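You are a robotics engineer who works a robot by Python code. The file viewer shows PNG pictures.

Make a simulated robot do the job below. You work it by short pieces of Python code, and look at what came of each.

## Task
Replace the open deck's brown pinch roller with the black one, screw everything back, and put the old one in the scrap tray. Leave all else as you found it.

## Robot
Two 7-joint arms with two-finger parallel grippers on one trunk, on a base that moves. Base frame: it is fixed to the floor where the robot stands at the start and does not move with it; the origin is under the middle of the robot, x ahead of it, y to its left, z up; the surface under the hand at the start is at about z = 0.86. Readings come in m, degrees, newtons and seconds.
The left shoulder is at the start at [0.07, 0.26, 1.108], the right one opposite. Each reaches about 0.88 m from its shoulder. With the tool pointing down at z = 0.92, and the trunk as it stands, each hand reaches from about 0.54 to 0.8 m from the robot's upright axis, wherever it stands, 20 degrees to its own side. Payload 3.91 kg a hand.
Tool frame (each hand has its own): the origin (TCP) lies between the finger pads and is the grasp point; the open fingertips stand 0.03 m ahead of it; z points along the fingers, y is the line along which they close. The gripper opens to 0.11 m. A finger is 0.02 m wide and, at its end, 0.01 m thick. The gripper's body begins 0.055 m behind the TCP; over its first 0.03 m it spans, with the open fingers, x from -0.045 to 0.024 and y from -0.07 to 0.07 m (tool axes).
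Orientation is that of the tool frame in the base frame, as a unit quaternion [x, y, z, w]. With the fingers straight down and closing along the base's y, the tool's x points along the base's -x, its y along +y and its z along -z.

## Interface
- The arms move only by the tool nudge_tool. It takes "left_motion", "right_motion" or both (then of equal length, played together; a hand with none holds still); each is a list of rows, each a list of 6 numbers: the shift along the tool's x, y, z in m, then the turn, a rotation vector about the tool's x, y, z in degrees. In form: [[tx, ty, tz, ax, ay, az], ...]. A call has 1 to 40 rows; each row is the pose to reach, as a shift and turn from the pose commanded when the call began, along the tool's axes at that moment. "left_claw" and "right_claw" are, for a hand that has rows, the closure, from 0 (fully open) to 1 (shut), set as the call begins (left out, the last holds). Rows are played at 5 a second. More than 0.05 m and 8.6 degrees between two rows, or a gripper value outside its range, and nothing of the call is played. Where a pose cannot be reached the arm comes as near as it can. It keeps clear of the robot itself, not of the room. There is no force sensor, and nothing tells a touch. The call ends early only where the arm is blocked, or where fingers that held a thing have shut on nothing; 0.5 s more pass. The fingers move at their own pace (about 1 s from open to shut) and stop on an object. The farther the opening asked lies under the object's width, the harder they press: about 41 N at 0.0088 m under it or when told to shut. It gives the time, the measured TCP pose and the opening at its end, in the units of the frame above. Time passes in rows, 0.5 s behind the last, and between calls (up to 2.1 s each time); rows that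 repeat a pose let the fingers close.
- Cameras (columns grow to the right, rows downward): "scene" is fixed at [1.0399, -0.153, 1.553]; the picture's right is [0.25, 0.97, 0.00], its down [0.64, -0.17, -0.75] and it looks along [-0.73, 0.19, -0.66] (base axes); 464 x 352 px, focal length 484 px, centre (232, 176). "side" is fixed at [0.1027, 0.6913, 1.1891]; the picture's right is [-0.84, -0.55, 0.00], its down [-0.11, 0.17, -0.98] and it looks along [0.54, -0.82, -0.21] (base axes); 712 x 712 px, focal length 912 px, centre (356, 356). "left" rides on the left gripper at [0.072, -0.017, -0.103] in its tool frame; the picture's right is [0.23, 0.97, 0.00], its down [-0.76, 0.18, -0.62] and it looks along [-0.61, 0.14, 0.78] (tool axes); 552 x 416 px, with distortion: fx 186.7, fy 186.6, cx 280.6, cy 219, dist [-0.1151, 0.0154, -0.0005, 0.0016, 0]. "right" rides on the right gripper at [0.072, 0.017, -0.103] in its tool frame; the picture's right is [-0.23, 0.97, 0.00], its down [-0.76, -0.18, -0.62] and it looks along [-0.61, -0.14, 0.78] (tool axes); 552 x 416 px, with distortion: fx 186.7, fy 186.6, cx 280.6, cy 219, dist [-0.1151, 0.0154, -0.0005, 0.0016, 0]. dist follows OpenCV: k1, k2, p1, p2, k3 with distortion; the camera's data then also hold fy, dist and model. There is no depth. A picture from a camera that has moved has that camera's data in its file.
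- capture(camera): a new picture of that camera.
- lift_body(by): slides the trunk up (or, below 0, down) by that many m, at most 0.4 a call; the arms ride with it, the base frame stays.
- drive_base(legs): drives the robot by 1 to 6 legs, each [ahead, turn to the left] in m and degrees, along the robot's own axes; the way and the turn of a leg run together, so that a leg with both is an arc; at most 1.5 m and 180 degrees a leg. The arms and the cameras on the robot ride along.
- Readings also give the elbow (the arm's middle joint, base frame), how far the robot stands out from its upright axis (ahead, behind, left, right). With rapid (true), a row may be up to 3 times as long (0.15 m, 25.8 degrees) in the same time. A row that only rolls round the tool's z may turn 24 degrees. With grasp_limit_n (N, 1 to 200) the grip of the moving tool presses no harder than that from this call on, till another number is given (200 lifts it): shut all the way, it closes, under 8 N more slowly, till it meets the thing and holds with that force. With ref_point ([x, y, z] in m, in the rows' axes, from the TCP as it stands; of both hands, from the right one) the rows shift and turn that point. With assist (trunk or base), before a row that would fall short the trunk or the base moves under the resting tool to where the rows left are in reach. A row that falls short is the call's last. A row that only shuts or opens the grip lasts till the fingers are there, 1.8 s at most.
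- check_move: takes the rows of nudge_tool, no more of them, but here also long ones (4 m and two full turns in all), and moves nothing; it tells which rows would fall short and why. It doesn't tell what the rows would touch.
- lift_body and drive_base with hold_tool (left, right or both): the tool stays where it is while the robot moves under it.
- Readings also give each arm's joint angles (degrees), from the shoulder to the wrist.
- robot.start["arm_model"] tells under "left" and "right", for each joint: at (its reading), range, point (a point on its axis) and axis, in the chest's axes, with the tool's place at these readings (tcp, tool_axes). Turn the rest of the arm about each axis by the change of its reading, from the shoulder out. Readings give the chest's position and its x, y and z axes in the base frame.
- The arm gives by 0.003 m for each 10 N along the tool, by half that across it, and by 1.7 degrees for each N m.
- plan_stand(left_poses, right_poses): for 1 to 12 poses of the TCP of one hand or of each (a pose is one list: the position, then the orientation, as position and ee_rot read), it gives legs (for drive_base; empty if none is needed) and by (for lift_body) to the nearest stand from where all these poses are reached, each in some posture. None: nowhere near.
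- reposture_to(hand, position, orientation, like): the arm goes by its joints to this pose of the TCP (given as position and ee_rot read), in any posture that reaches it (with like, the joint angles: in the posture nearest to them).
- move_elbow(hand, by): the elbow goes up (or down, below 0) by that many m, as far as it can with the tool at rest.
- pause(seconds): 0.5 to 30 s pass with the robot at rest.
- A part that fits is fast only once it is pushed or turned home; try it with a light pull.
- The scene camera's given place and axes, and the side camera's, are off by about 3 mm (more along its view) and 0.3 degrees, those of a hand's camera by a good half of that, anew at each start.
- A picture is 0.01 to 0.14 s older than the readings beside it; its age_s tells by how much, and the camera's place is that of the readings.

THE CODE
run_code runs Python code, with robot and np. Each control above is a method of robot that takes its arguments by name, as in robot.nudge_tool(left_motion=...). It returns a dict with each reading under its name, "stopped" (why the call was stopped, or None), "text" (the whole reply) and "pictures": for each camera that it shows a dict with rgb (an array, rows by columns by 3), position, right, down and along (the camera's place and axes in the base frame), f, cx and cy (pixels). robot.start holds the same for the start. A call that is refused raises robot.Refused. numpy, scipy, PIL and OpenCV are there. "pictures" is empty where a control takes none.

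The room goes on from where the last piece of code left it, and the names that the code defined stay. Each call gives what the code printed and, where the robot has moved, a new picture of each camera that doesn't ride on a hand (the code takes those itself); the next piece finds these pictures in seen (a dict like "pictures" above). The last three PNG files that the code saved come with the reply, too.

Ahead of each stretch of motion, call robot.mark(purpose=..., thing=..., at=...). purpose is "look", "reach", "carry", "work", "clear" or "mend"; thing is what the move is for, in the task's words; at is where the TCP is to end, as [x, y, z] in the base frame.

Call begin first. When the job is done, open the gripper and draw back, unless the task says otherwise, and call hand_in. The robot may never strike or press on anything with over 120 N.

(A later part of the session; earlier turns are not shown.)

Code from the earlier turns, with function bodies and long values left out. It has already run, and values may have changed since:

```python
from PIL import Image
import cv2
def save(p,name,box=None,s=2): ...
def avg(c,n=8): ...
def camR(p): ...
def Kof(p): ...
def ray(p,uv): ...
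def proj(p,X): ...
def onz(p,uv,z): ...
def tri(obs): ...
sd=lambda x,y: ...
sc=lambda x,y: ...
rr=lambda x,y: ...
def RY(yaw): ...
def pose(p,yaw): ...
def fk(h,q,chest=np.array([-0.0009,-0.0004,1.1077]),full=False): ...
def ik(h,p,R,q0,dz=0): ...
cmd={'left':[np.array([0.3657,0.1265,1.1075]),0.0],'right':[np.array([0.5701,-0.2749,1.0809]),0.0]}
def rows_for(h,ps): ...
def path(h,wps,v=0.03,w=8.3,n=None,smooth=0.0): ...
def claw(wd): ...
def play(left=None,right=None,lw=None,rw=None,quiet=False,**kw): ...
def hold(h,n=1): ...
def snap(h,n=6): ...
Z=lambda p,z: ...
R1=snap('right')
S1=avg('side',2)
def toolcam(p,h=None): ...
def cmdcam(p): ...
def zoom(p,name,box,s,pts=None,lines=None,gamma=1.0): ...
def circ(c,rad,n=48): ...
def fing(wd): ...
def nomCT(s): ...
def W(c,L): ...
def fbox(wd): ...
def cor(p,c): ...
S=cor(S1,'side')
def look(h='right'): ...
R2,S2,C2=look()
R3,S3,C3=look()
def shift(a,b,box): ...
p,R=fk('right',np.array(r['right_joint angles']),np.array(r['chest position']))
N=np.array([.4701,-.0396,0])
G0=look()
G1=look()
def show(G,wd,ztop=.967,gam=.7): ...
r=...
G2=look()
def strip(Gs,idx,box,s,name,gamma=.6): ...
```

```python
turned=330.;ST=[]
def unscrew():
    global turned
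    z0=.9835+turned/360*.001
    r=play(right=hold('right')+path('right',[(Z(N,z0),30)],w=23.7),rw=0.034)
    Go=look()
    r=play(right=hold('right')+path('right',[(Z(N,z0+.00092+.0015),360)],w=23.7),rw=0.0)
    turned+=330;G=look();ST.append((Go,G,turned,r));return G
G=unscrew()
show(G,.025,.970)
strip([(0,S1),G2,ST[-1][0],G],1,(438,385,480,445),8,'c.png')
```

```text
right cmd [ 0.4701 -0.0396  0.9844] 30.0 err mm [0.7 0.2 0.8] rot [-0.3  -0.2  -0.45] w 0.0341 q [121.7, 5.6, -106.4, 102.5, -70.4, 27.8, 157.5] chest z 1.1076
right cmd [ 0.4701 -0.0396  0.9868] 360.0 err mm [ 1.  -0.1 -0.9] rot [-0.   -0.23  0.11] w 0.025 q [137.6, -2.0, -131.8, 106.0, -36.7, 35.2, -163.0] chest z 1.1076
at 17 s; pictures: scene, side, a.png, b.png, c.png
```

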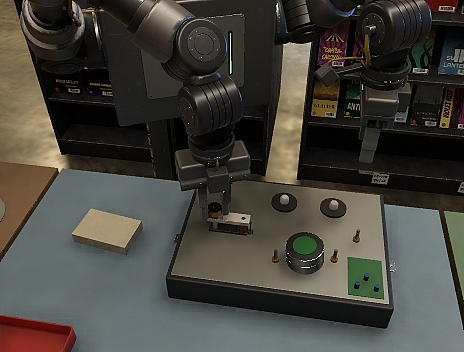

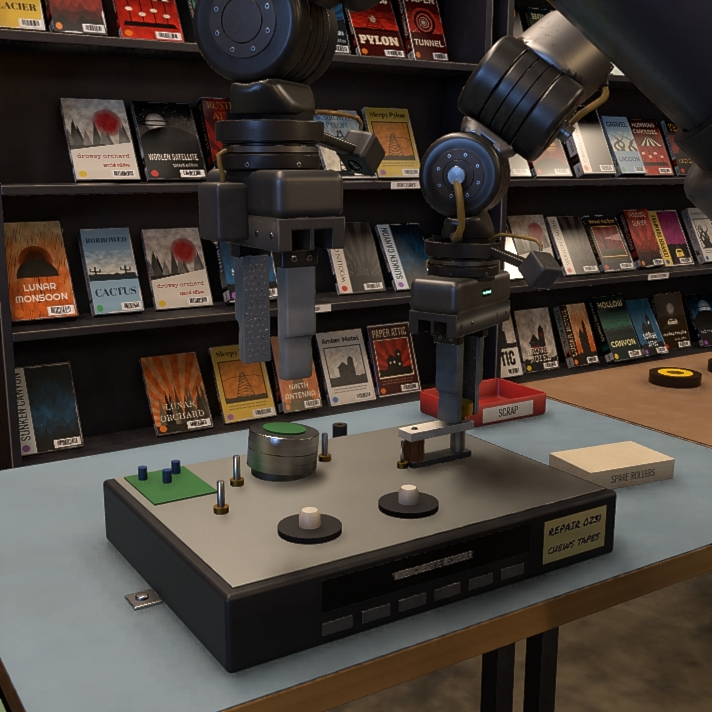

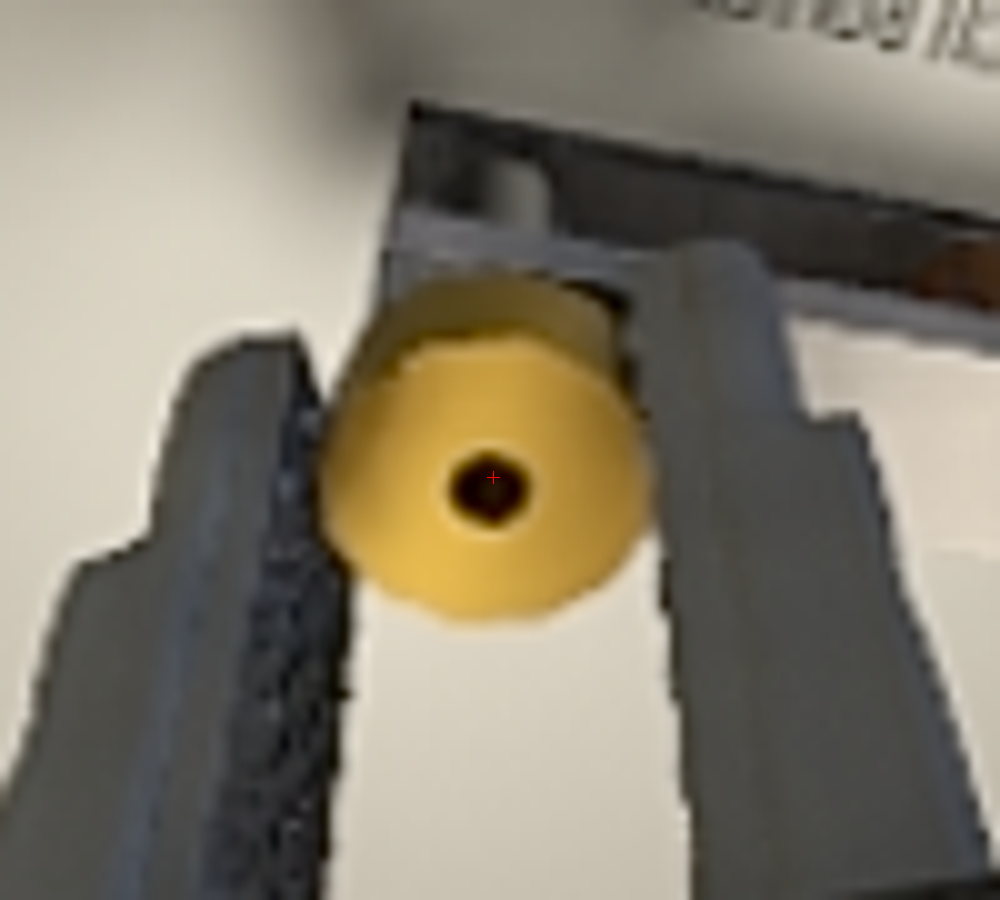

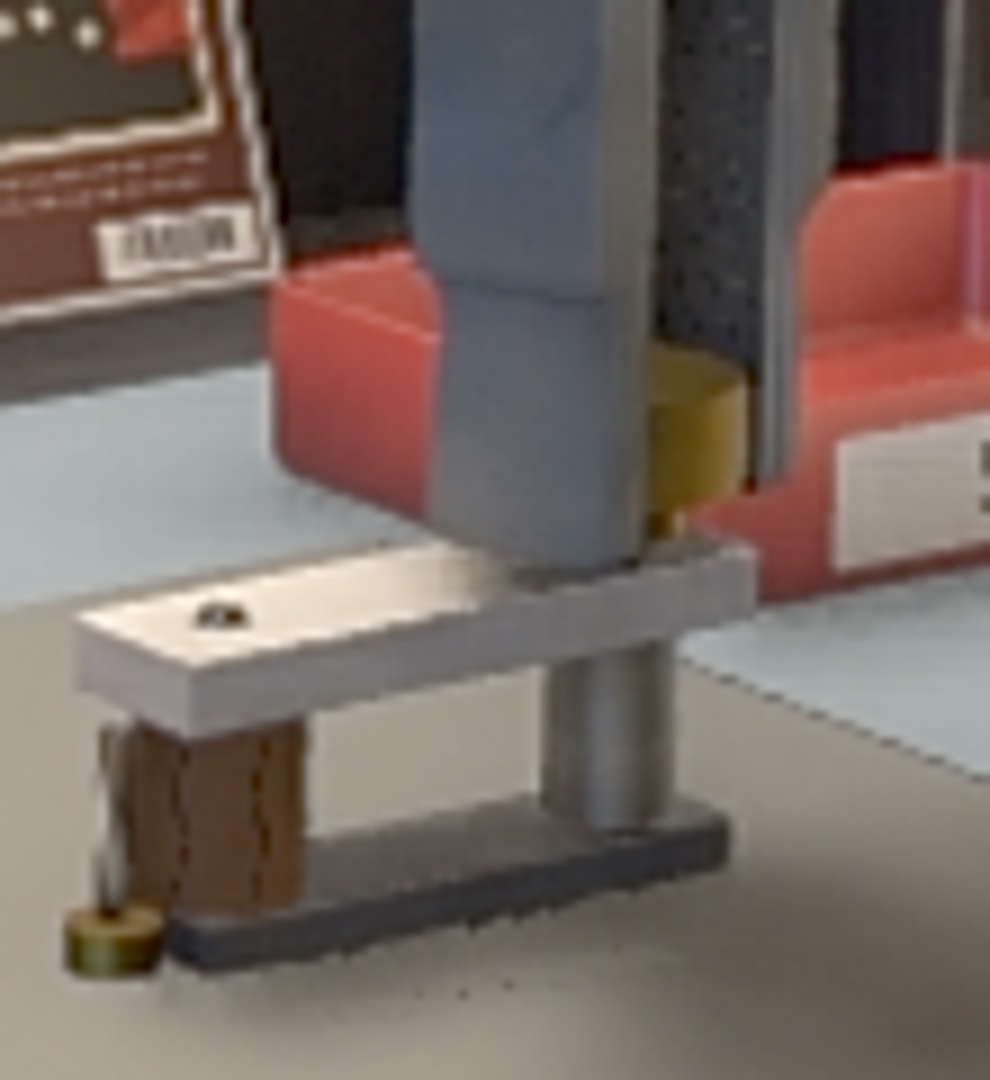

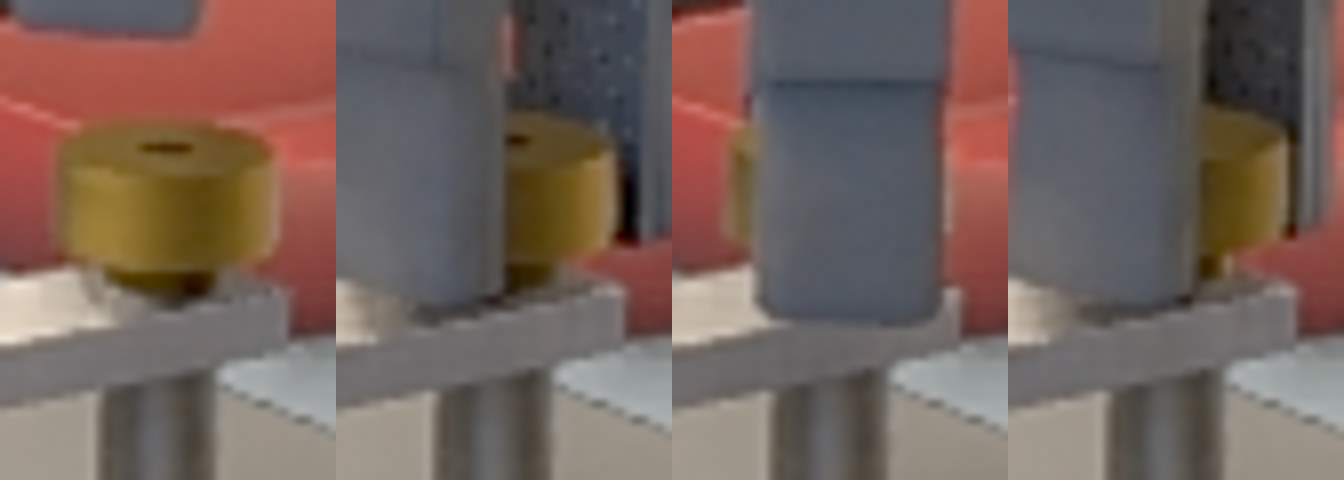

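```python
for k in range(3):
    Gp=ST[-1][1];G=unscrew()
    d,cc=shift(Gp[1],G[1],(420,280,495,335));print('turned',turned,'hand shift px',d,cc)
    if abs(d[1]+1.0)>0.5: break
show(G,.025,.970)
strip([(0,S1)]+[s[1] for s in ST[-3:]],1,(438,380,480,445),8,'c.png')
```

```text
right cmd [ 0.4701 -0.0396  0.9853] 30.0 err mm [ 1.2  1.  -0.1] rot [ 0.    0.   -0.34] w 0.0339 q [121.5, 5.7, -106.3, 102.6, -70.3, 27.7, 157.5] chest z 1.1077
right cmd [ 0.4701 -0.0396  0.9878] 360.0 err mm [ 0.7  0.3 -0.6] rot [0.   0.11 0.  ] w 0.0235 q [138.0, -2.2, -132.2, 105.9, -36.1, 35.8, -162.9] chest z 1.1077
turned 990.0 hand shift px [ 0.18 -1.26] 0.982
right cmd [ 0.4701 -0.0396  0.9863] 30.0 err mm [ 0.2 -0.2  1.1] rot [-0.11 -0.03  0.02] w 0.0344 q [121.6, 5.7, -106.3, 102.6, -70.5, 27.9, 157.3] chest z 1.1078
right cmd [ 0.4701 -0.0396  0.9887] 360.0 err mm [ 1.3 -0.2 -2.1] rot [ 0.11 -0.11  0.11] w 0.0234 q [137.6, -1.8, -131.6, 106.0, -36.8, 35.3, -163.3] chest z 1.1088
turned 1320.0 hand shift px [-0.97 -0.18] 0.982
at 33 s; pictures: scene, side, a.png, b.png, c.png
```

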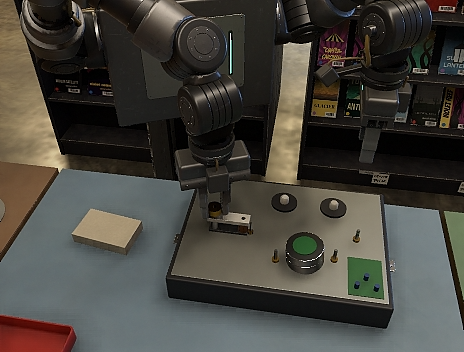

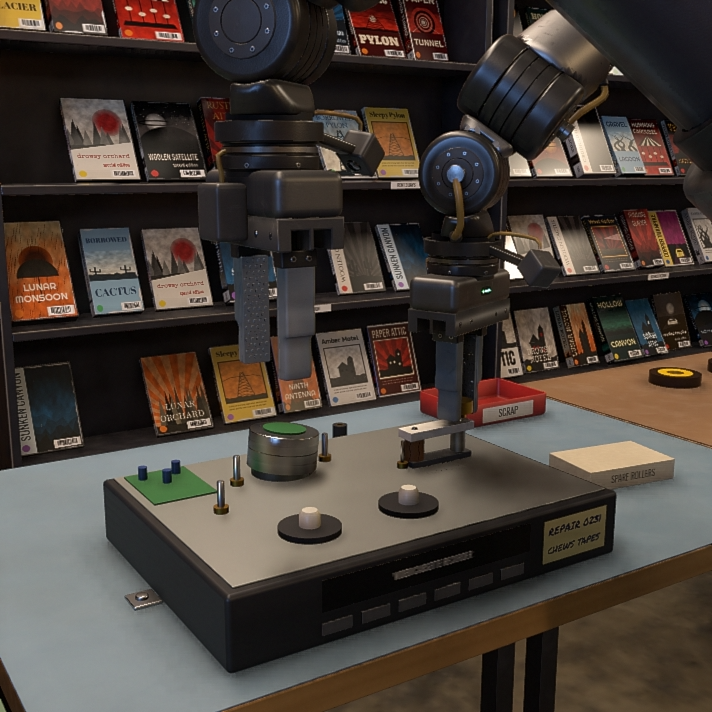

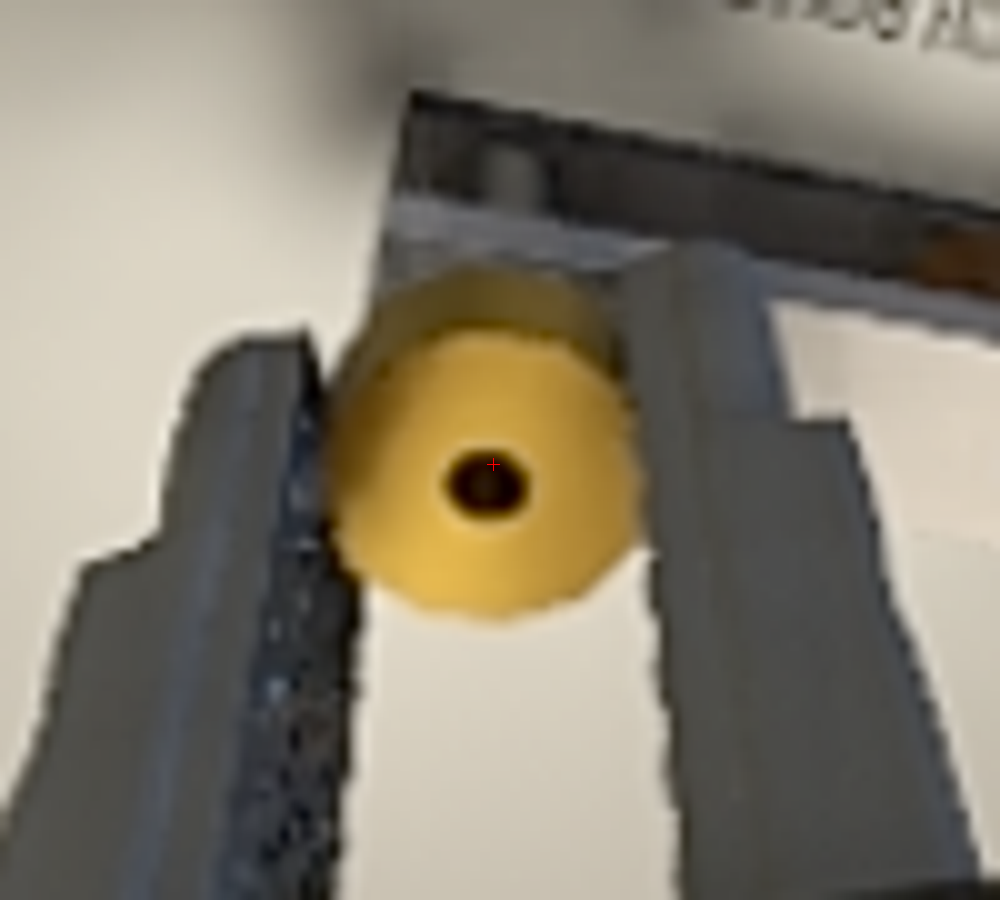

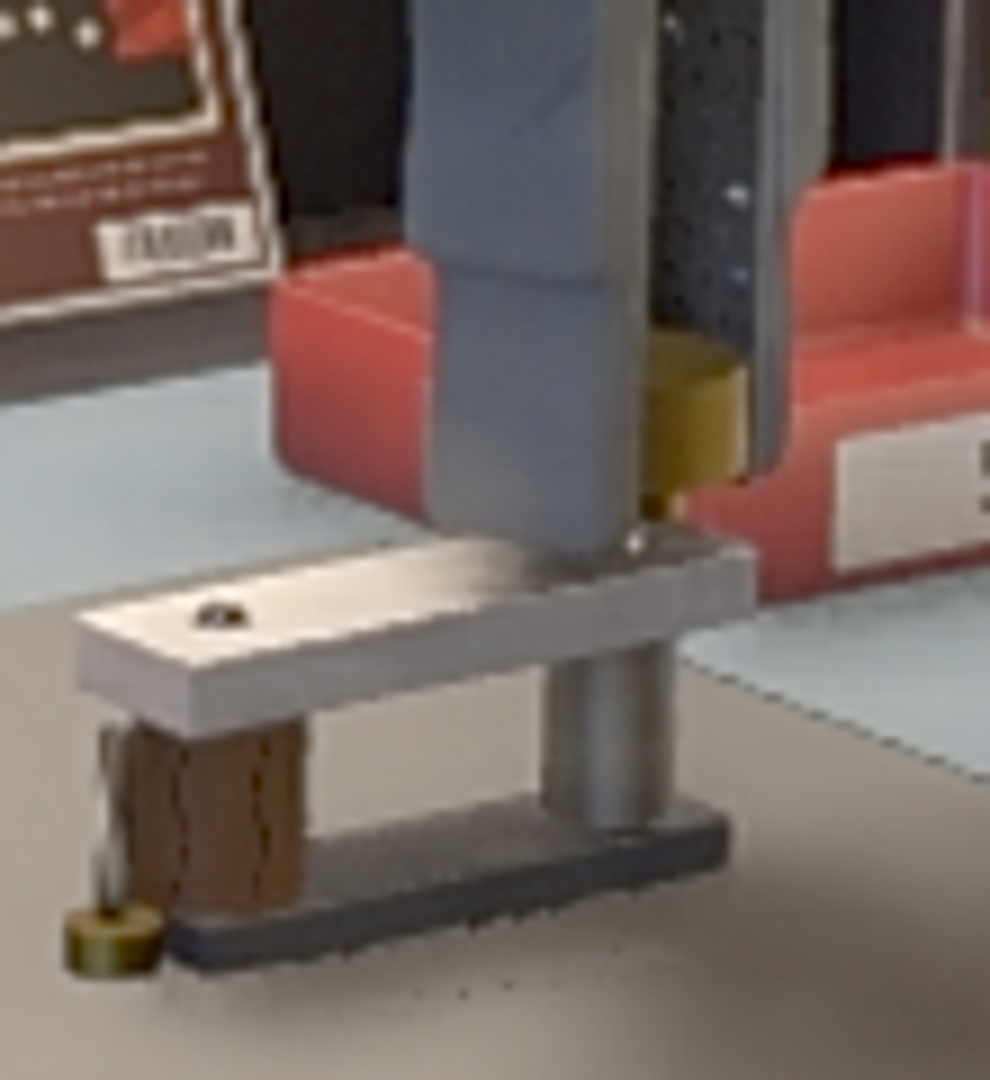

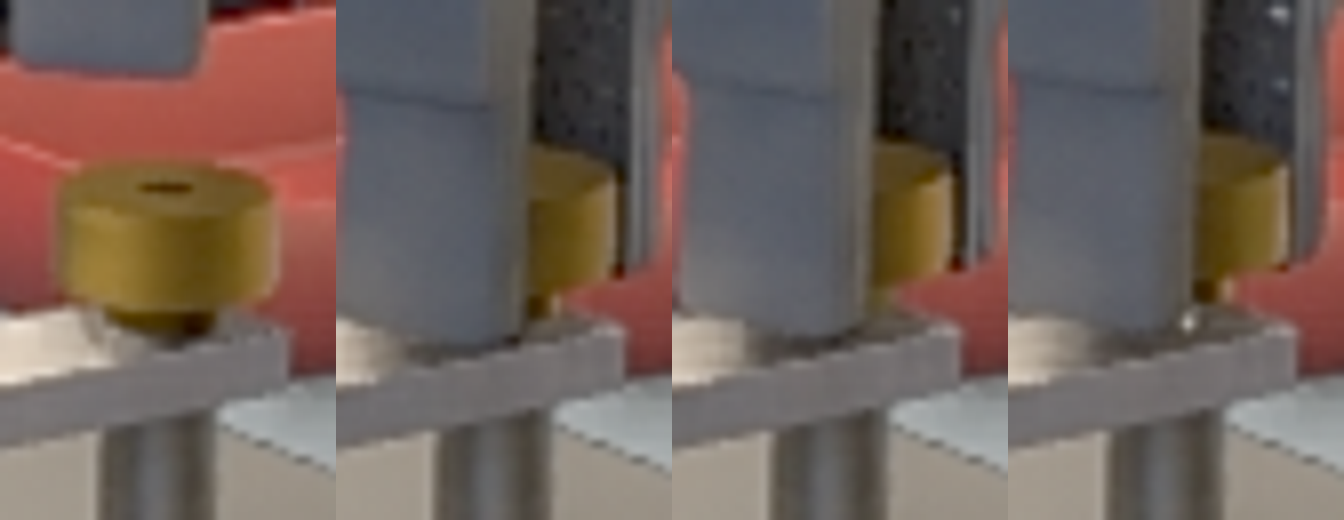

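```python
for k in range(3):
    G=unscrew()
    d,cc=shift(ST[0][1][1],G[1],(420,280,495,335));ex=(turned-660)/360*1.07;print('turned',turned,'hand shift px',d,cc,'excess',round(-d[1]-ex,2))
    if -d[1]-ex>0.8 or -d[1]-ex<-1.2: break
show(G,.025,.967+turned/360e3)
strip([(0,S1)]+[s[1] for s in ST[-3:]],1,(438,380,480,445),8,'c.png')
```

```text
right cmd [ 0.4701 -0.0396  0.9872] 30.0 err mm [0.5 0.3 0.7] rot [-0.19 -0.17 -0.34] w 0.034 q [121.5, 5.6, -105.7, 102.4, -71.2, 27.9, 157.4] chest z 1.1078
right cmd [ 0.4701 -0.0396  0.9896] 360.0 err mm [ 0.3 -0.3  0.8] rot [0.11 0.11 0.23] w 0.0243 q [139.2, -2.8, -133.9, 105.8, -33.7, 36.6, -162.5] chest z 1.1075
turned 1650.0 hand shift px [ 0.5  -5.43] 0.981 excess 2.49
at 40 s; pictures: scene, side, a.png, b.png, c.png
```

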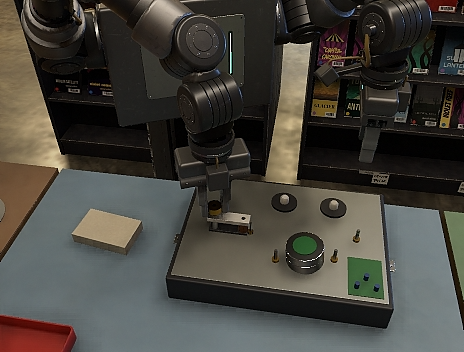

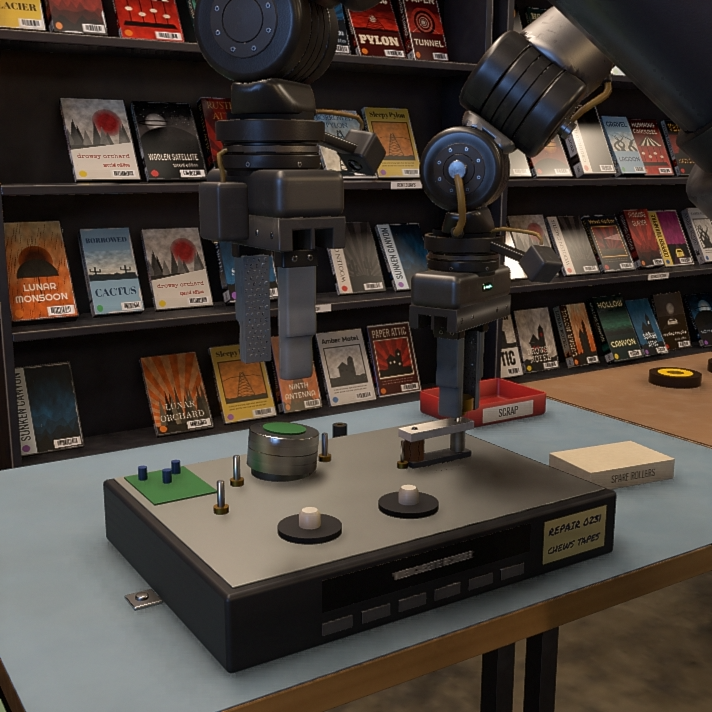

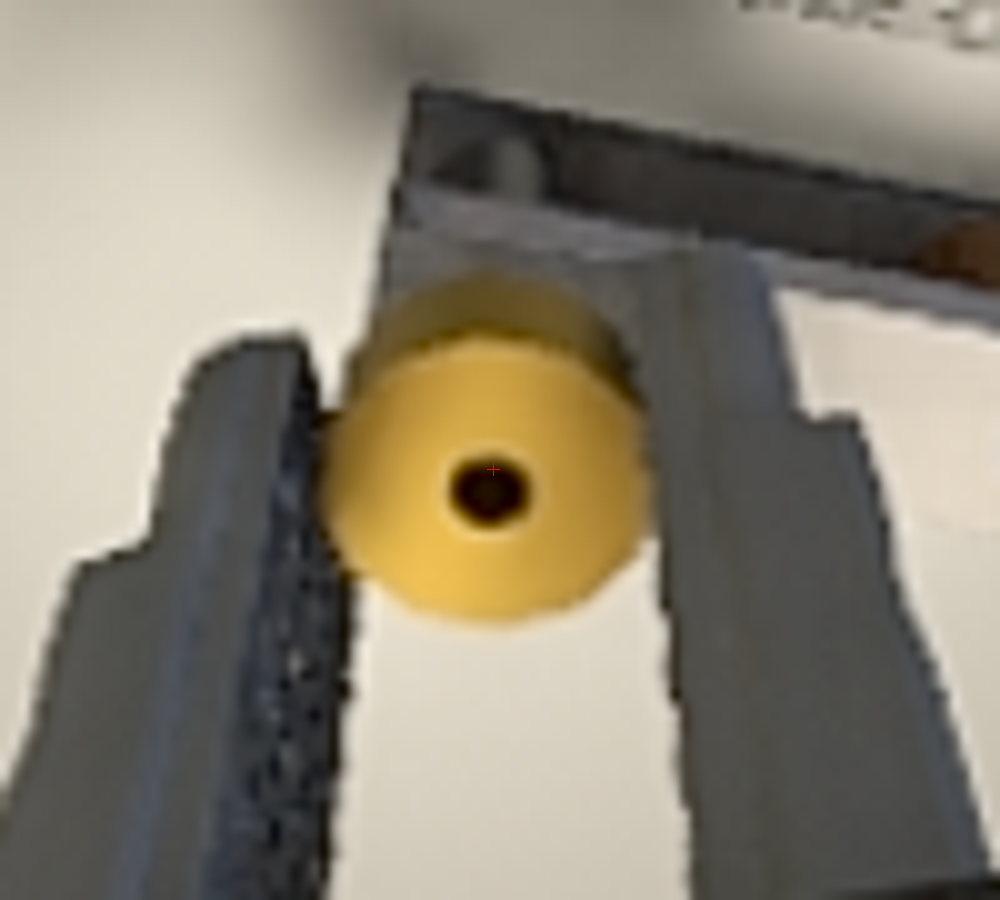

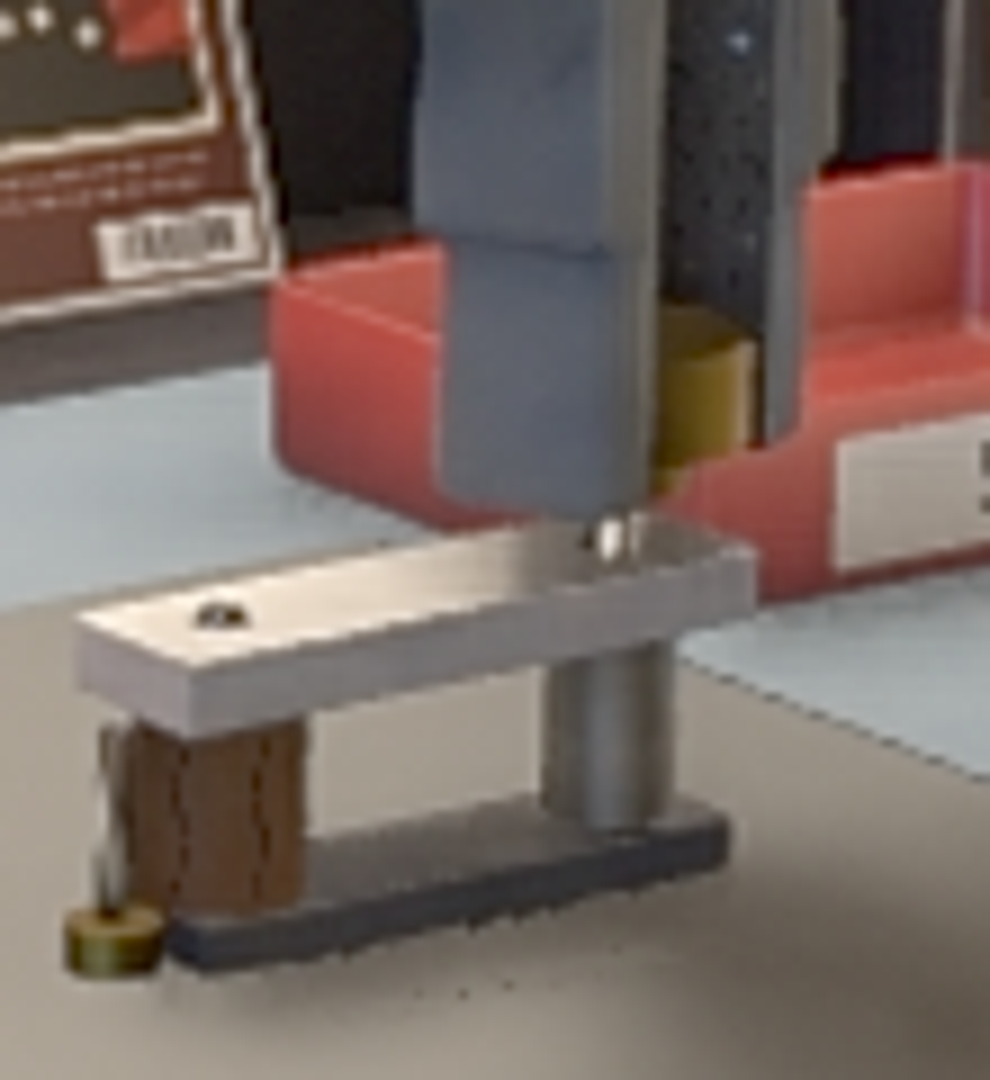

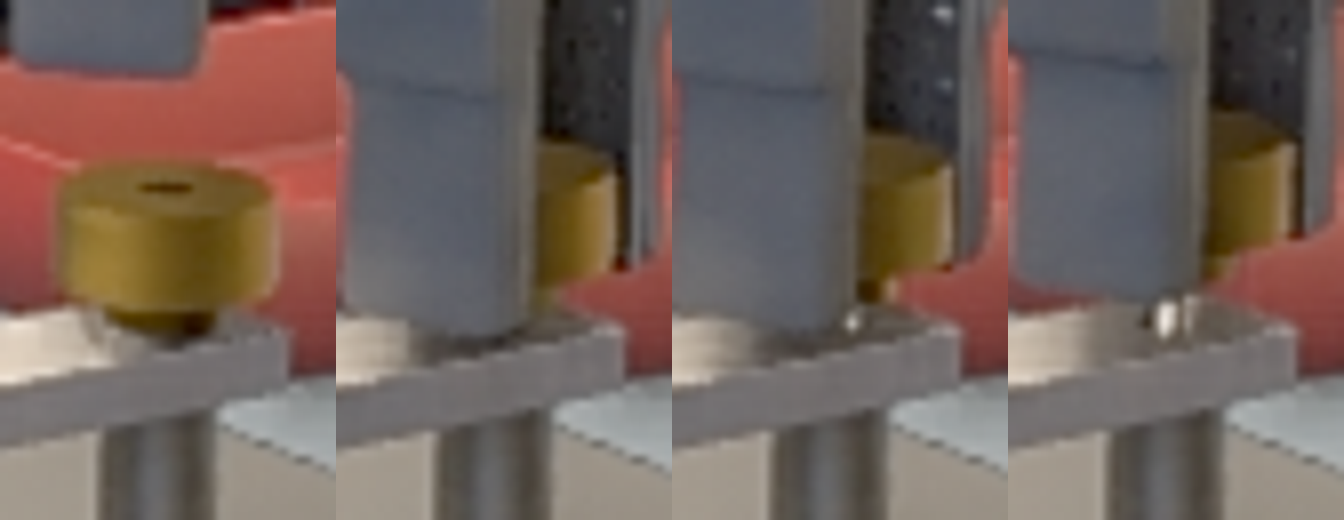

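```python
Gfree=G
robot.mark(purpose='carry',thing='thumb nut',at=[.4701,-.0396,1.015])
r=play(right=[(Z(N,z),360) for z in (.993,.998,1.006,1.015)])
Gup=look();show(Gup,.025,.9985)
zoom(S,'c.png',(90,400,640,620),2.4,gamma=.6);
```

```text
right cmd [ 0.4701 -0.0396  1.015 ] 360.0 err mm [ 1.9 -1.3  1. ] rot [ 0.11 -0.    0.  ] w 0.0243 q [141.8, -2.0, -133.1, 104.6, -34.4, 40.3, -163.3] chest z 1.1075
at 42 s; pictures: scene, side, a.png, b.png, c.png
```

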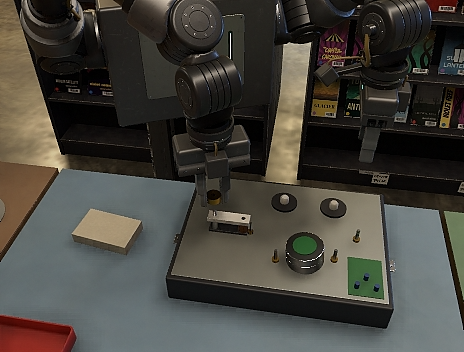

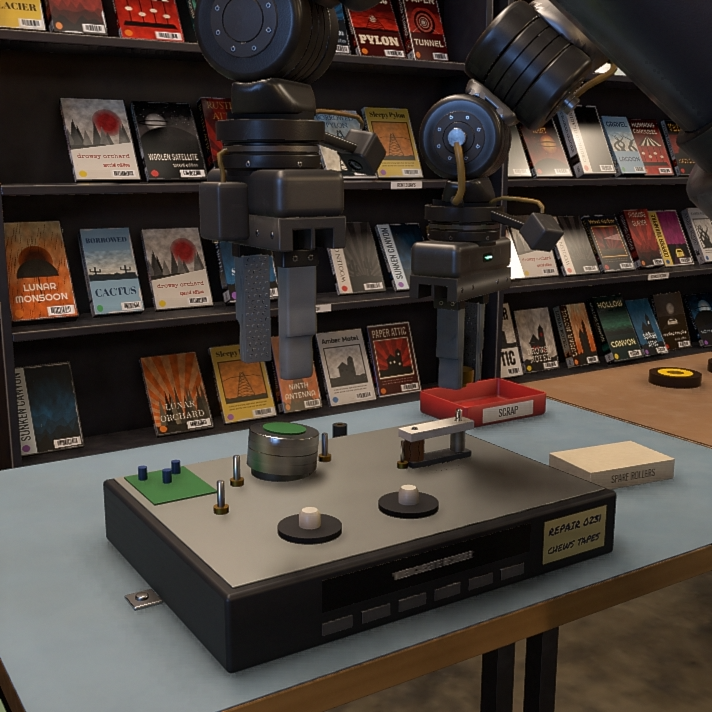

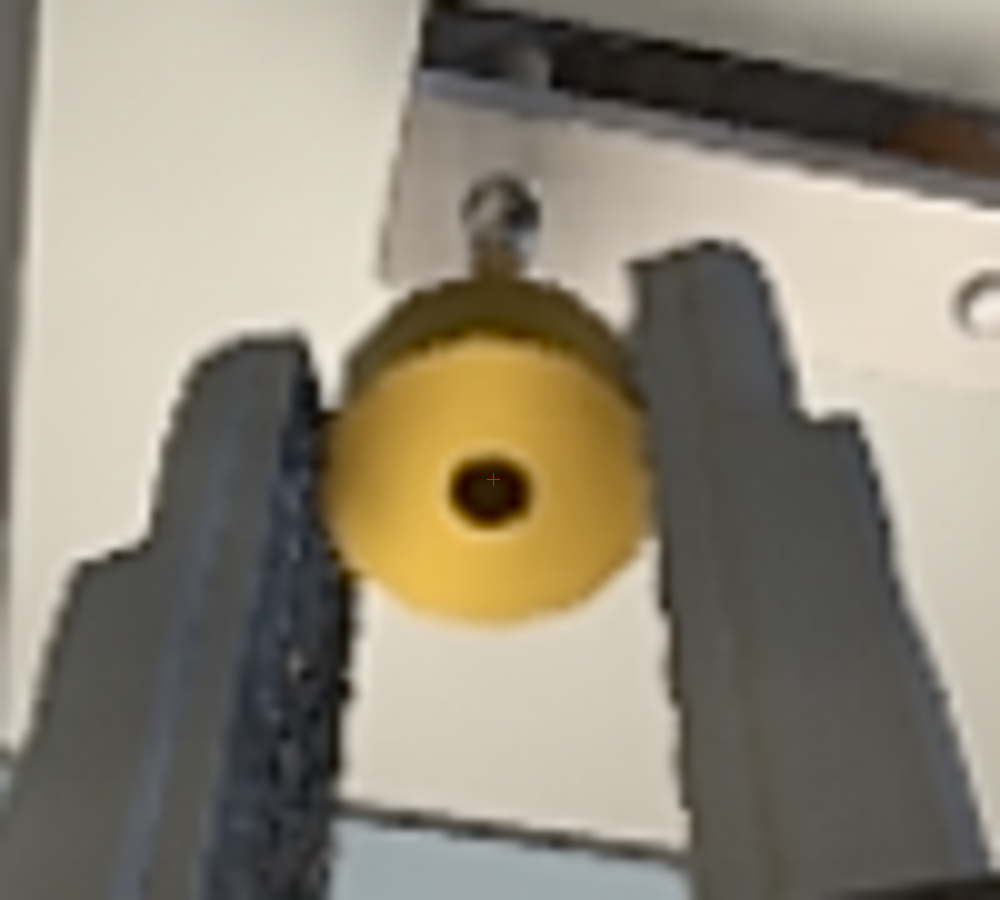

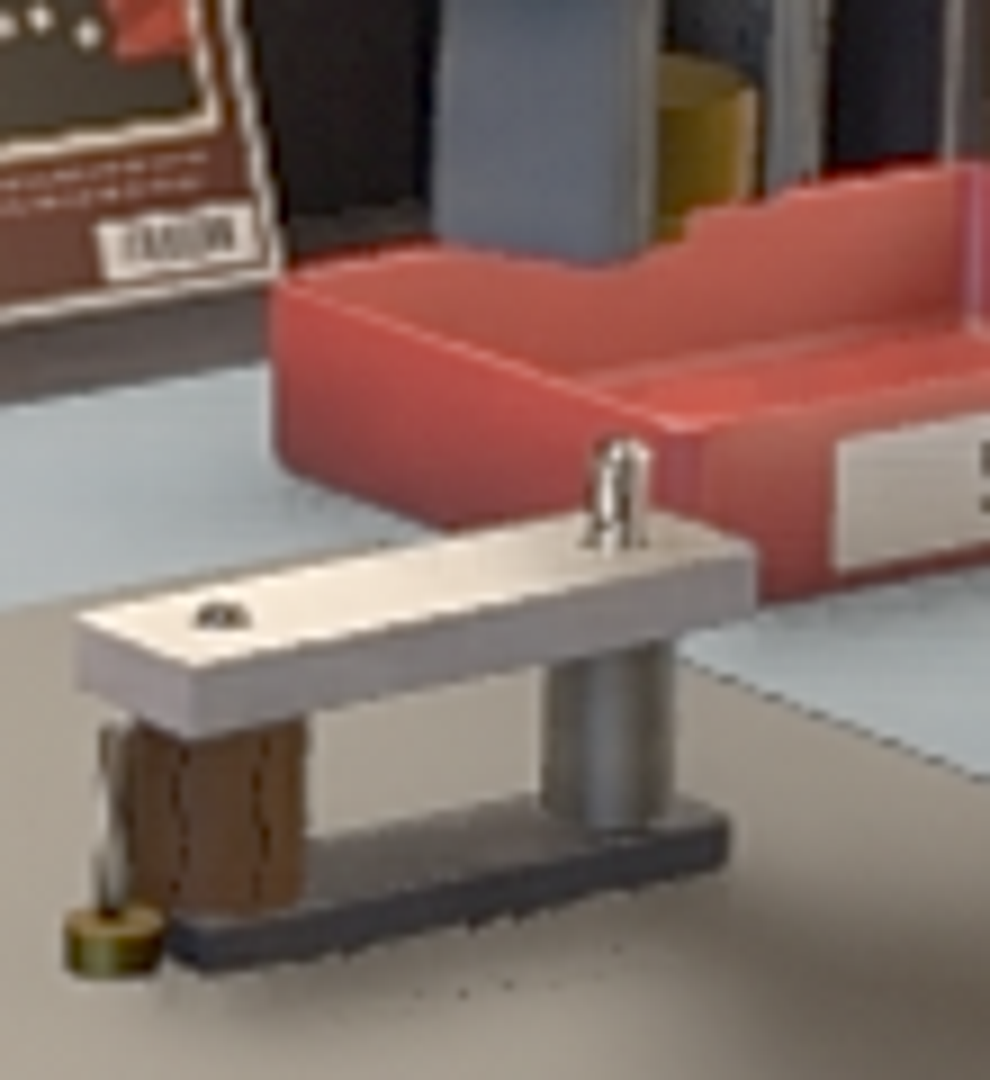

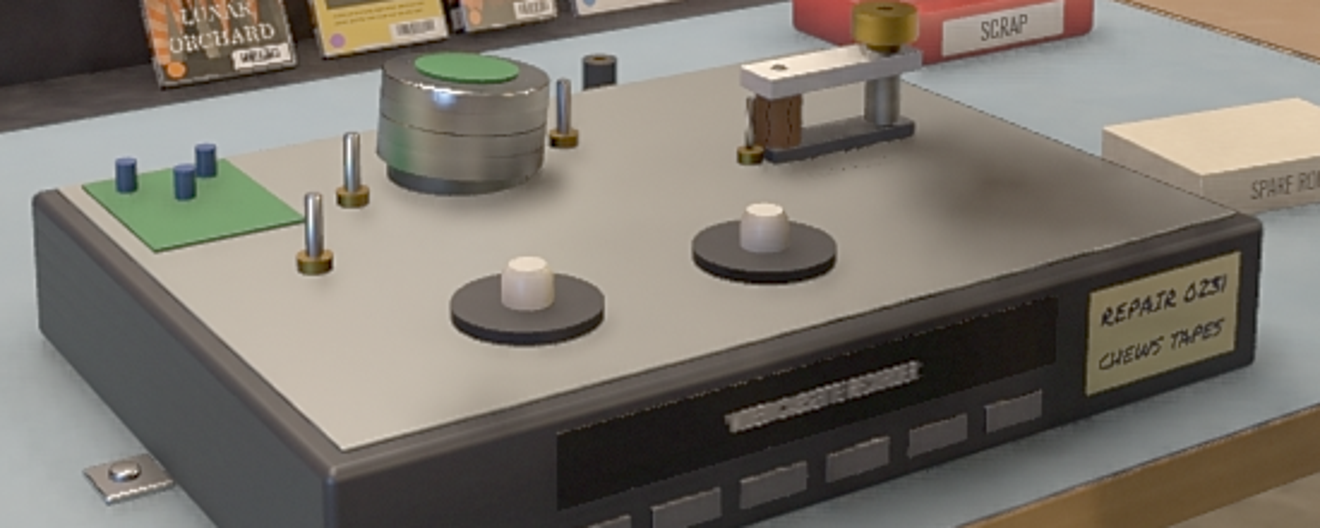

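```python
S,C=Gup[1],Gup[2]
s2=lambda x,y:(90+x/2.4,400+y/2.4);c2=lambda x,y:(x/2.5,y/2.5)
for n,a,b in [('pcb1',(82,187),(958,746)),('pcb2',(157,249),(953,652)),('pcb3',(305,218),(870,643)),('deck',(343,448),(950,487)),('deck2',(1238,213),(506,440))]:
    print(n,tri([(S,s2(*a)),(C,c2(*b))]))
print('far corner',onz(C,c2(428,686),.915))
zoom(S,'a.png',(390,400,480,475),12,gamma=.7);zoom(C,'b.png',(200,200,260,245),18,gamma=.7);zoom(Gup[0],'c.png',(255,140,350,205),12,gamma=1.5);
```

```text
pcb1 (array([0.6792, 0.1761, 0.9183]), [0.39, 0.39])
pcb2 (array([0.6121, 0.2064, 0.9191]), [0.5, 0.5])
pcb3 (array([0.591 , 0.1569, 0.9187]), [0.39, 0.39])
deck (array([0.4675, 0.2797, 0.9178]), [0.06, 0.06])
deck2 (array([ 0.3262, -0.0348,  0.9152]), [0.08, 0.08])
far corner [ 0.5484 -0.1324  0.915 ]
at 42 s; pictures: a.png, b.png, c.png
```

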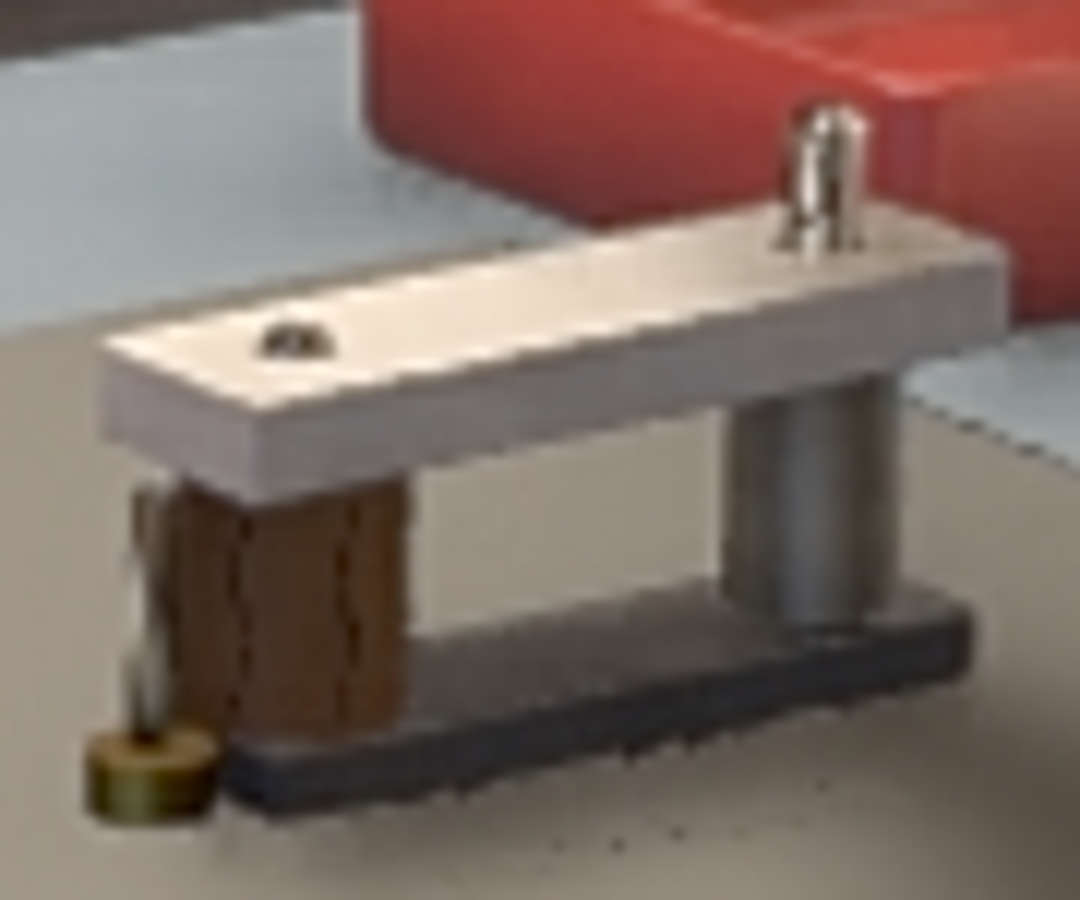

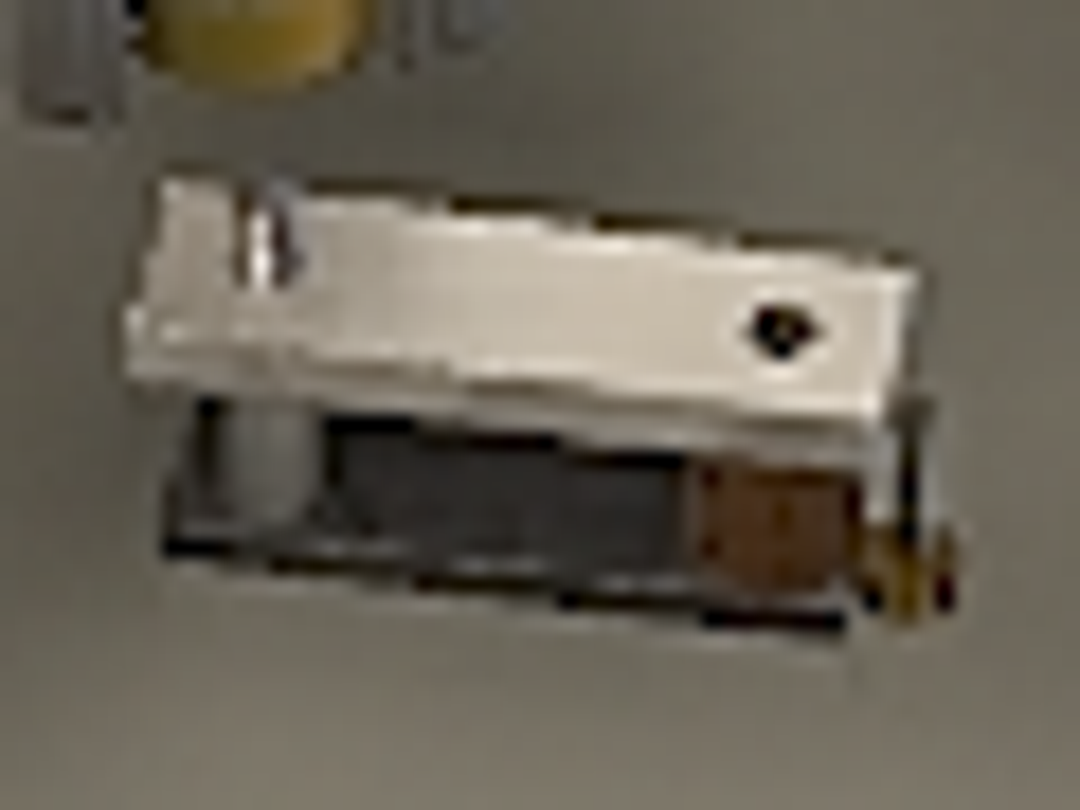

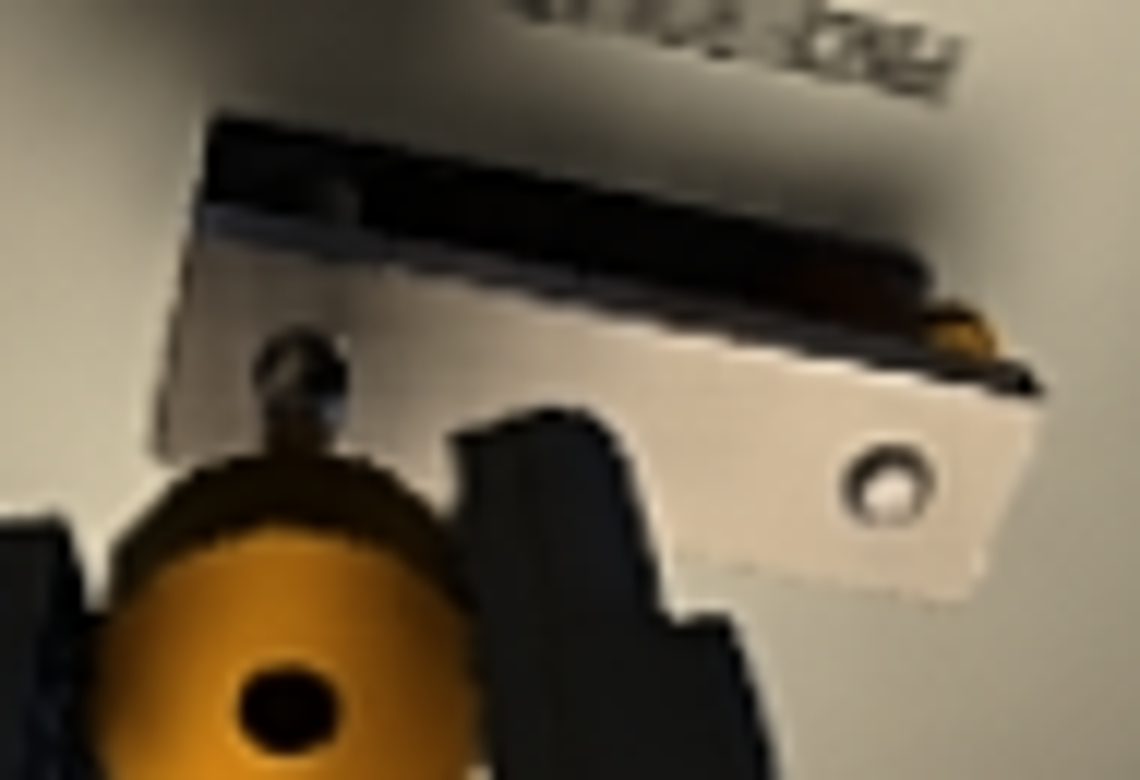

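```python
NP=np.array([.530,-.076,0])
robot.mark(purpose='carry',thing='thumb nut',at=[.530,-.076,.9478])
r=play(right=path('right',[([.505,-.061,1.008],360),(Z(NP,.98),360),(Z(NP,.956),360,.014),(Z(NP,.9478),360,.004)],v=.022))
Gset=look();show(Gset,.025,.932)
zoom(Gset[2],'c.png',(170,205,240,275),13,gamma=.6);
```

```text
right cmd [ 0.53   -0.076   0.9478] 360.0 err mm [-1.1  0.1  1.8] rot [ 0.11 -0.    0.11] w 0.0243 q [132.0, -1.8, -141.3, 97.8, -33.4, 35.4, -171.9] chest z 1.1076
at 44 s; pictures: scene, side, a.png, b.png, c.png
```

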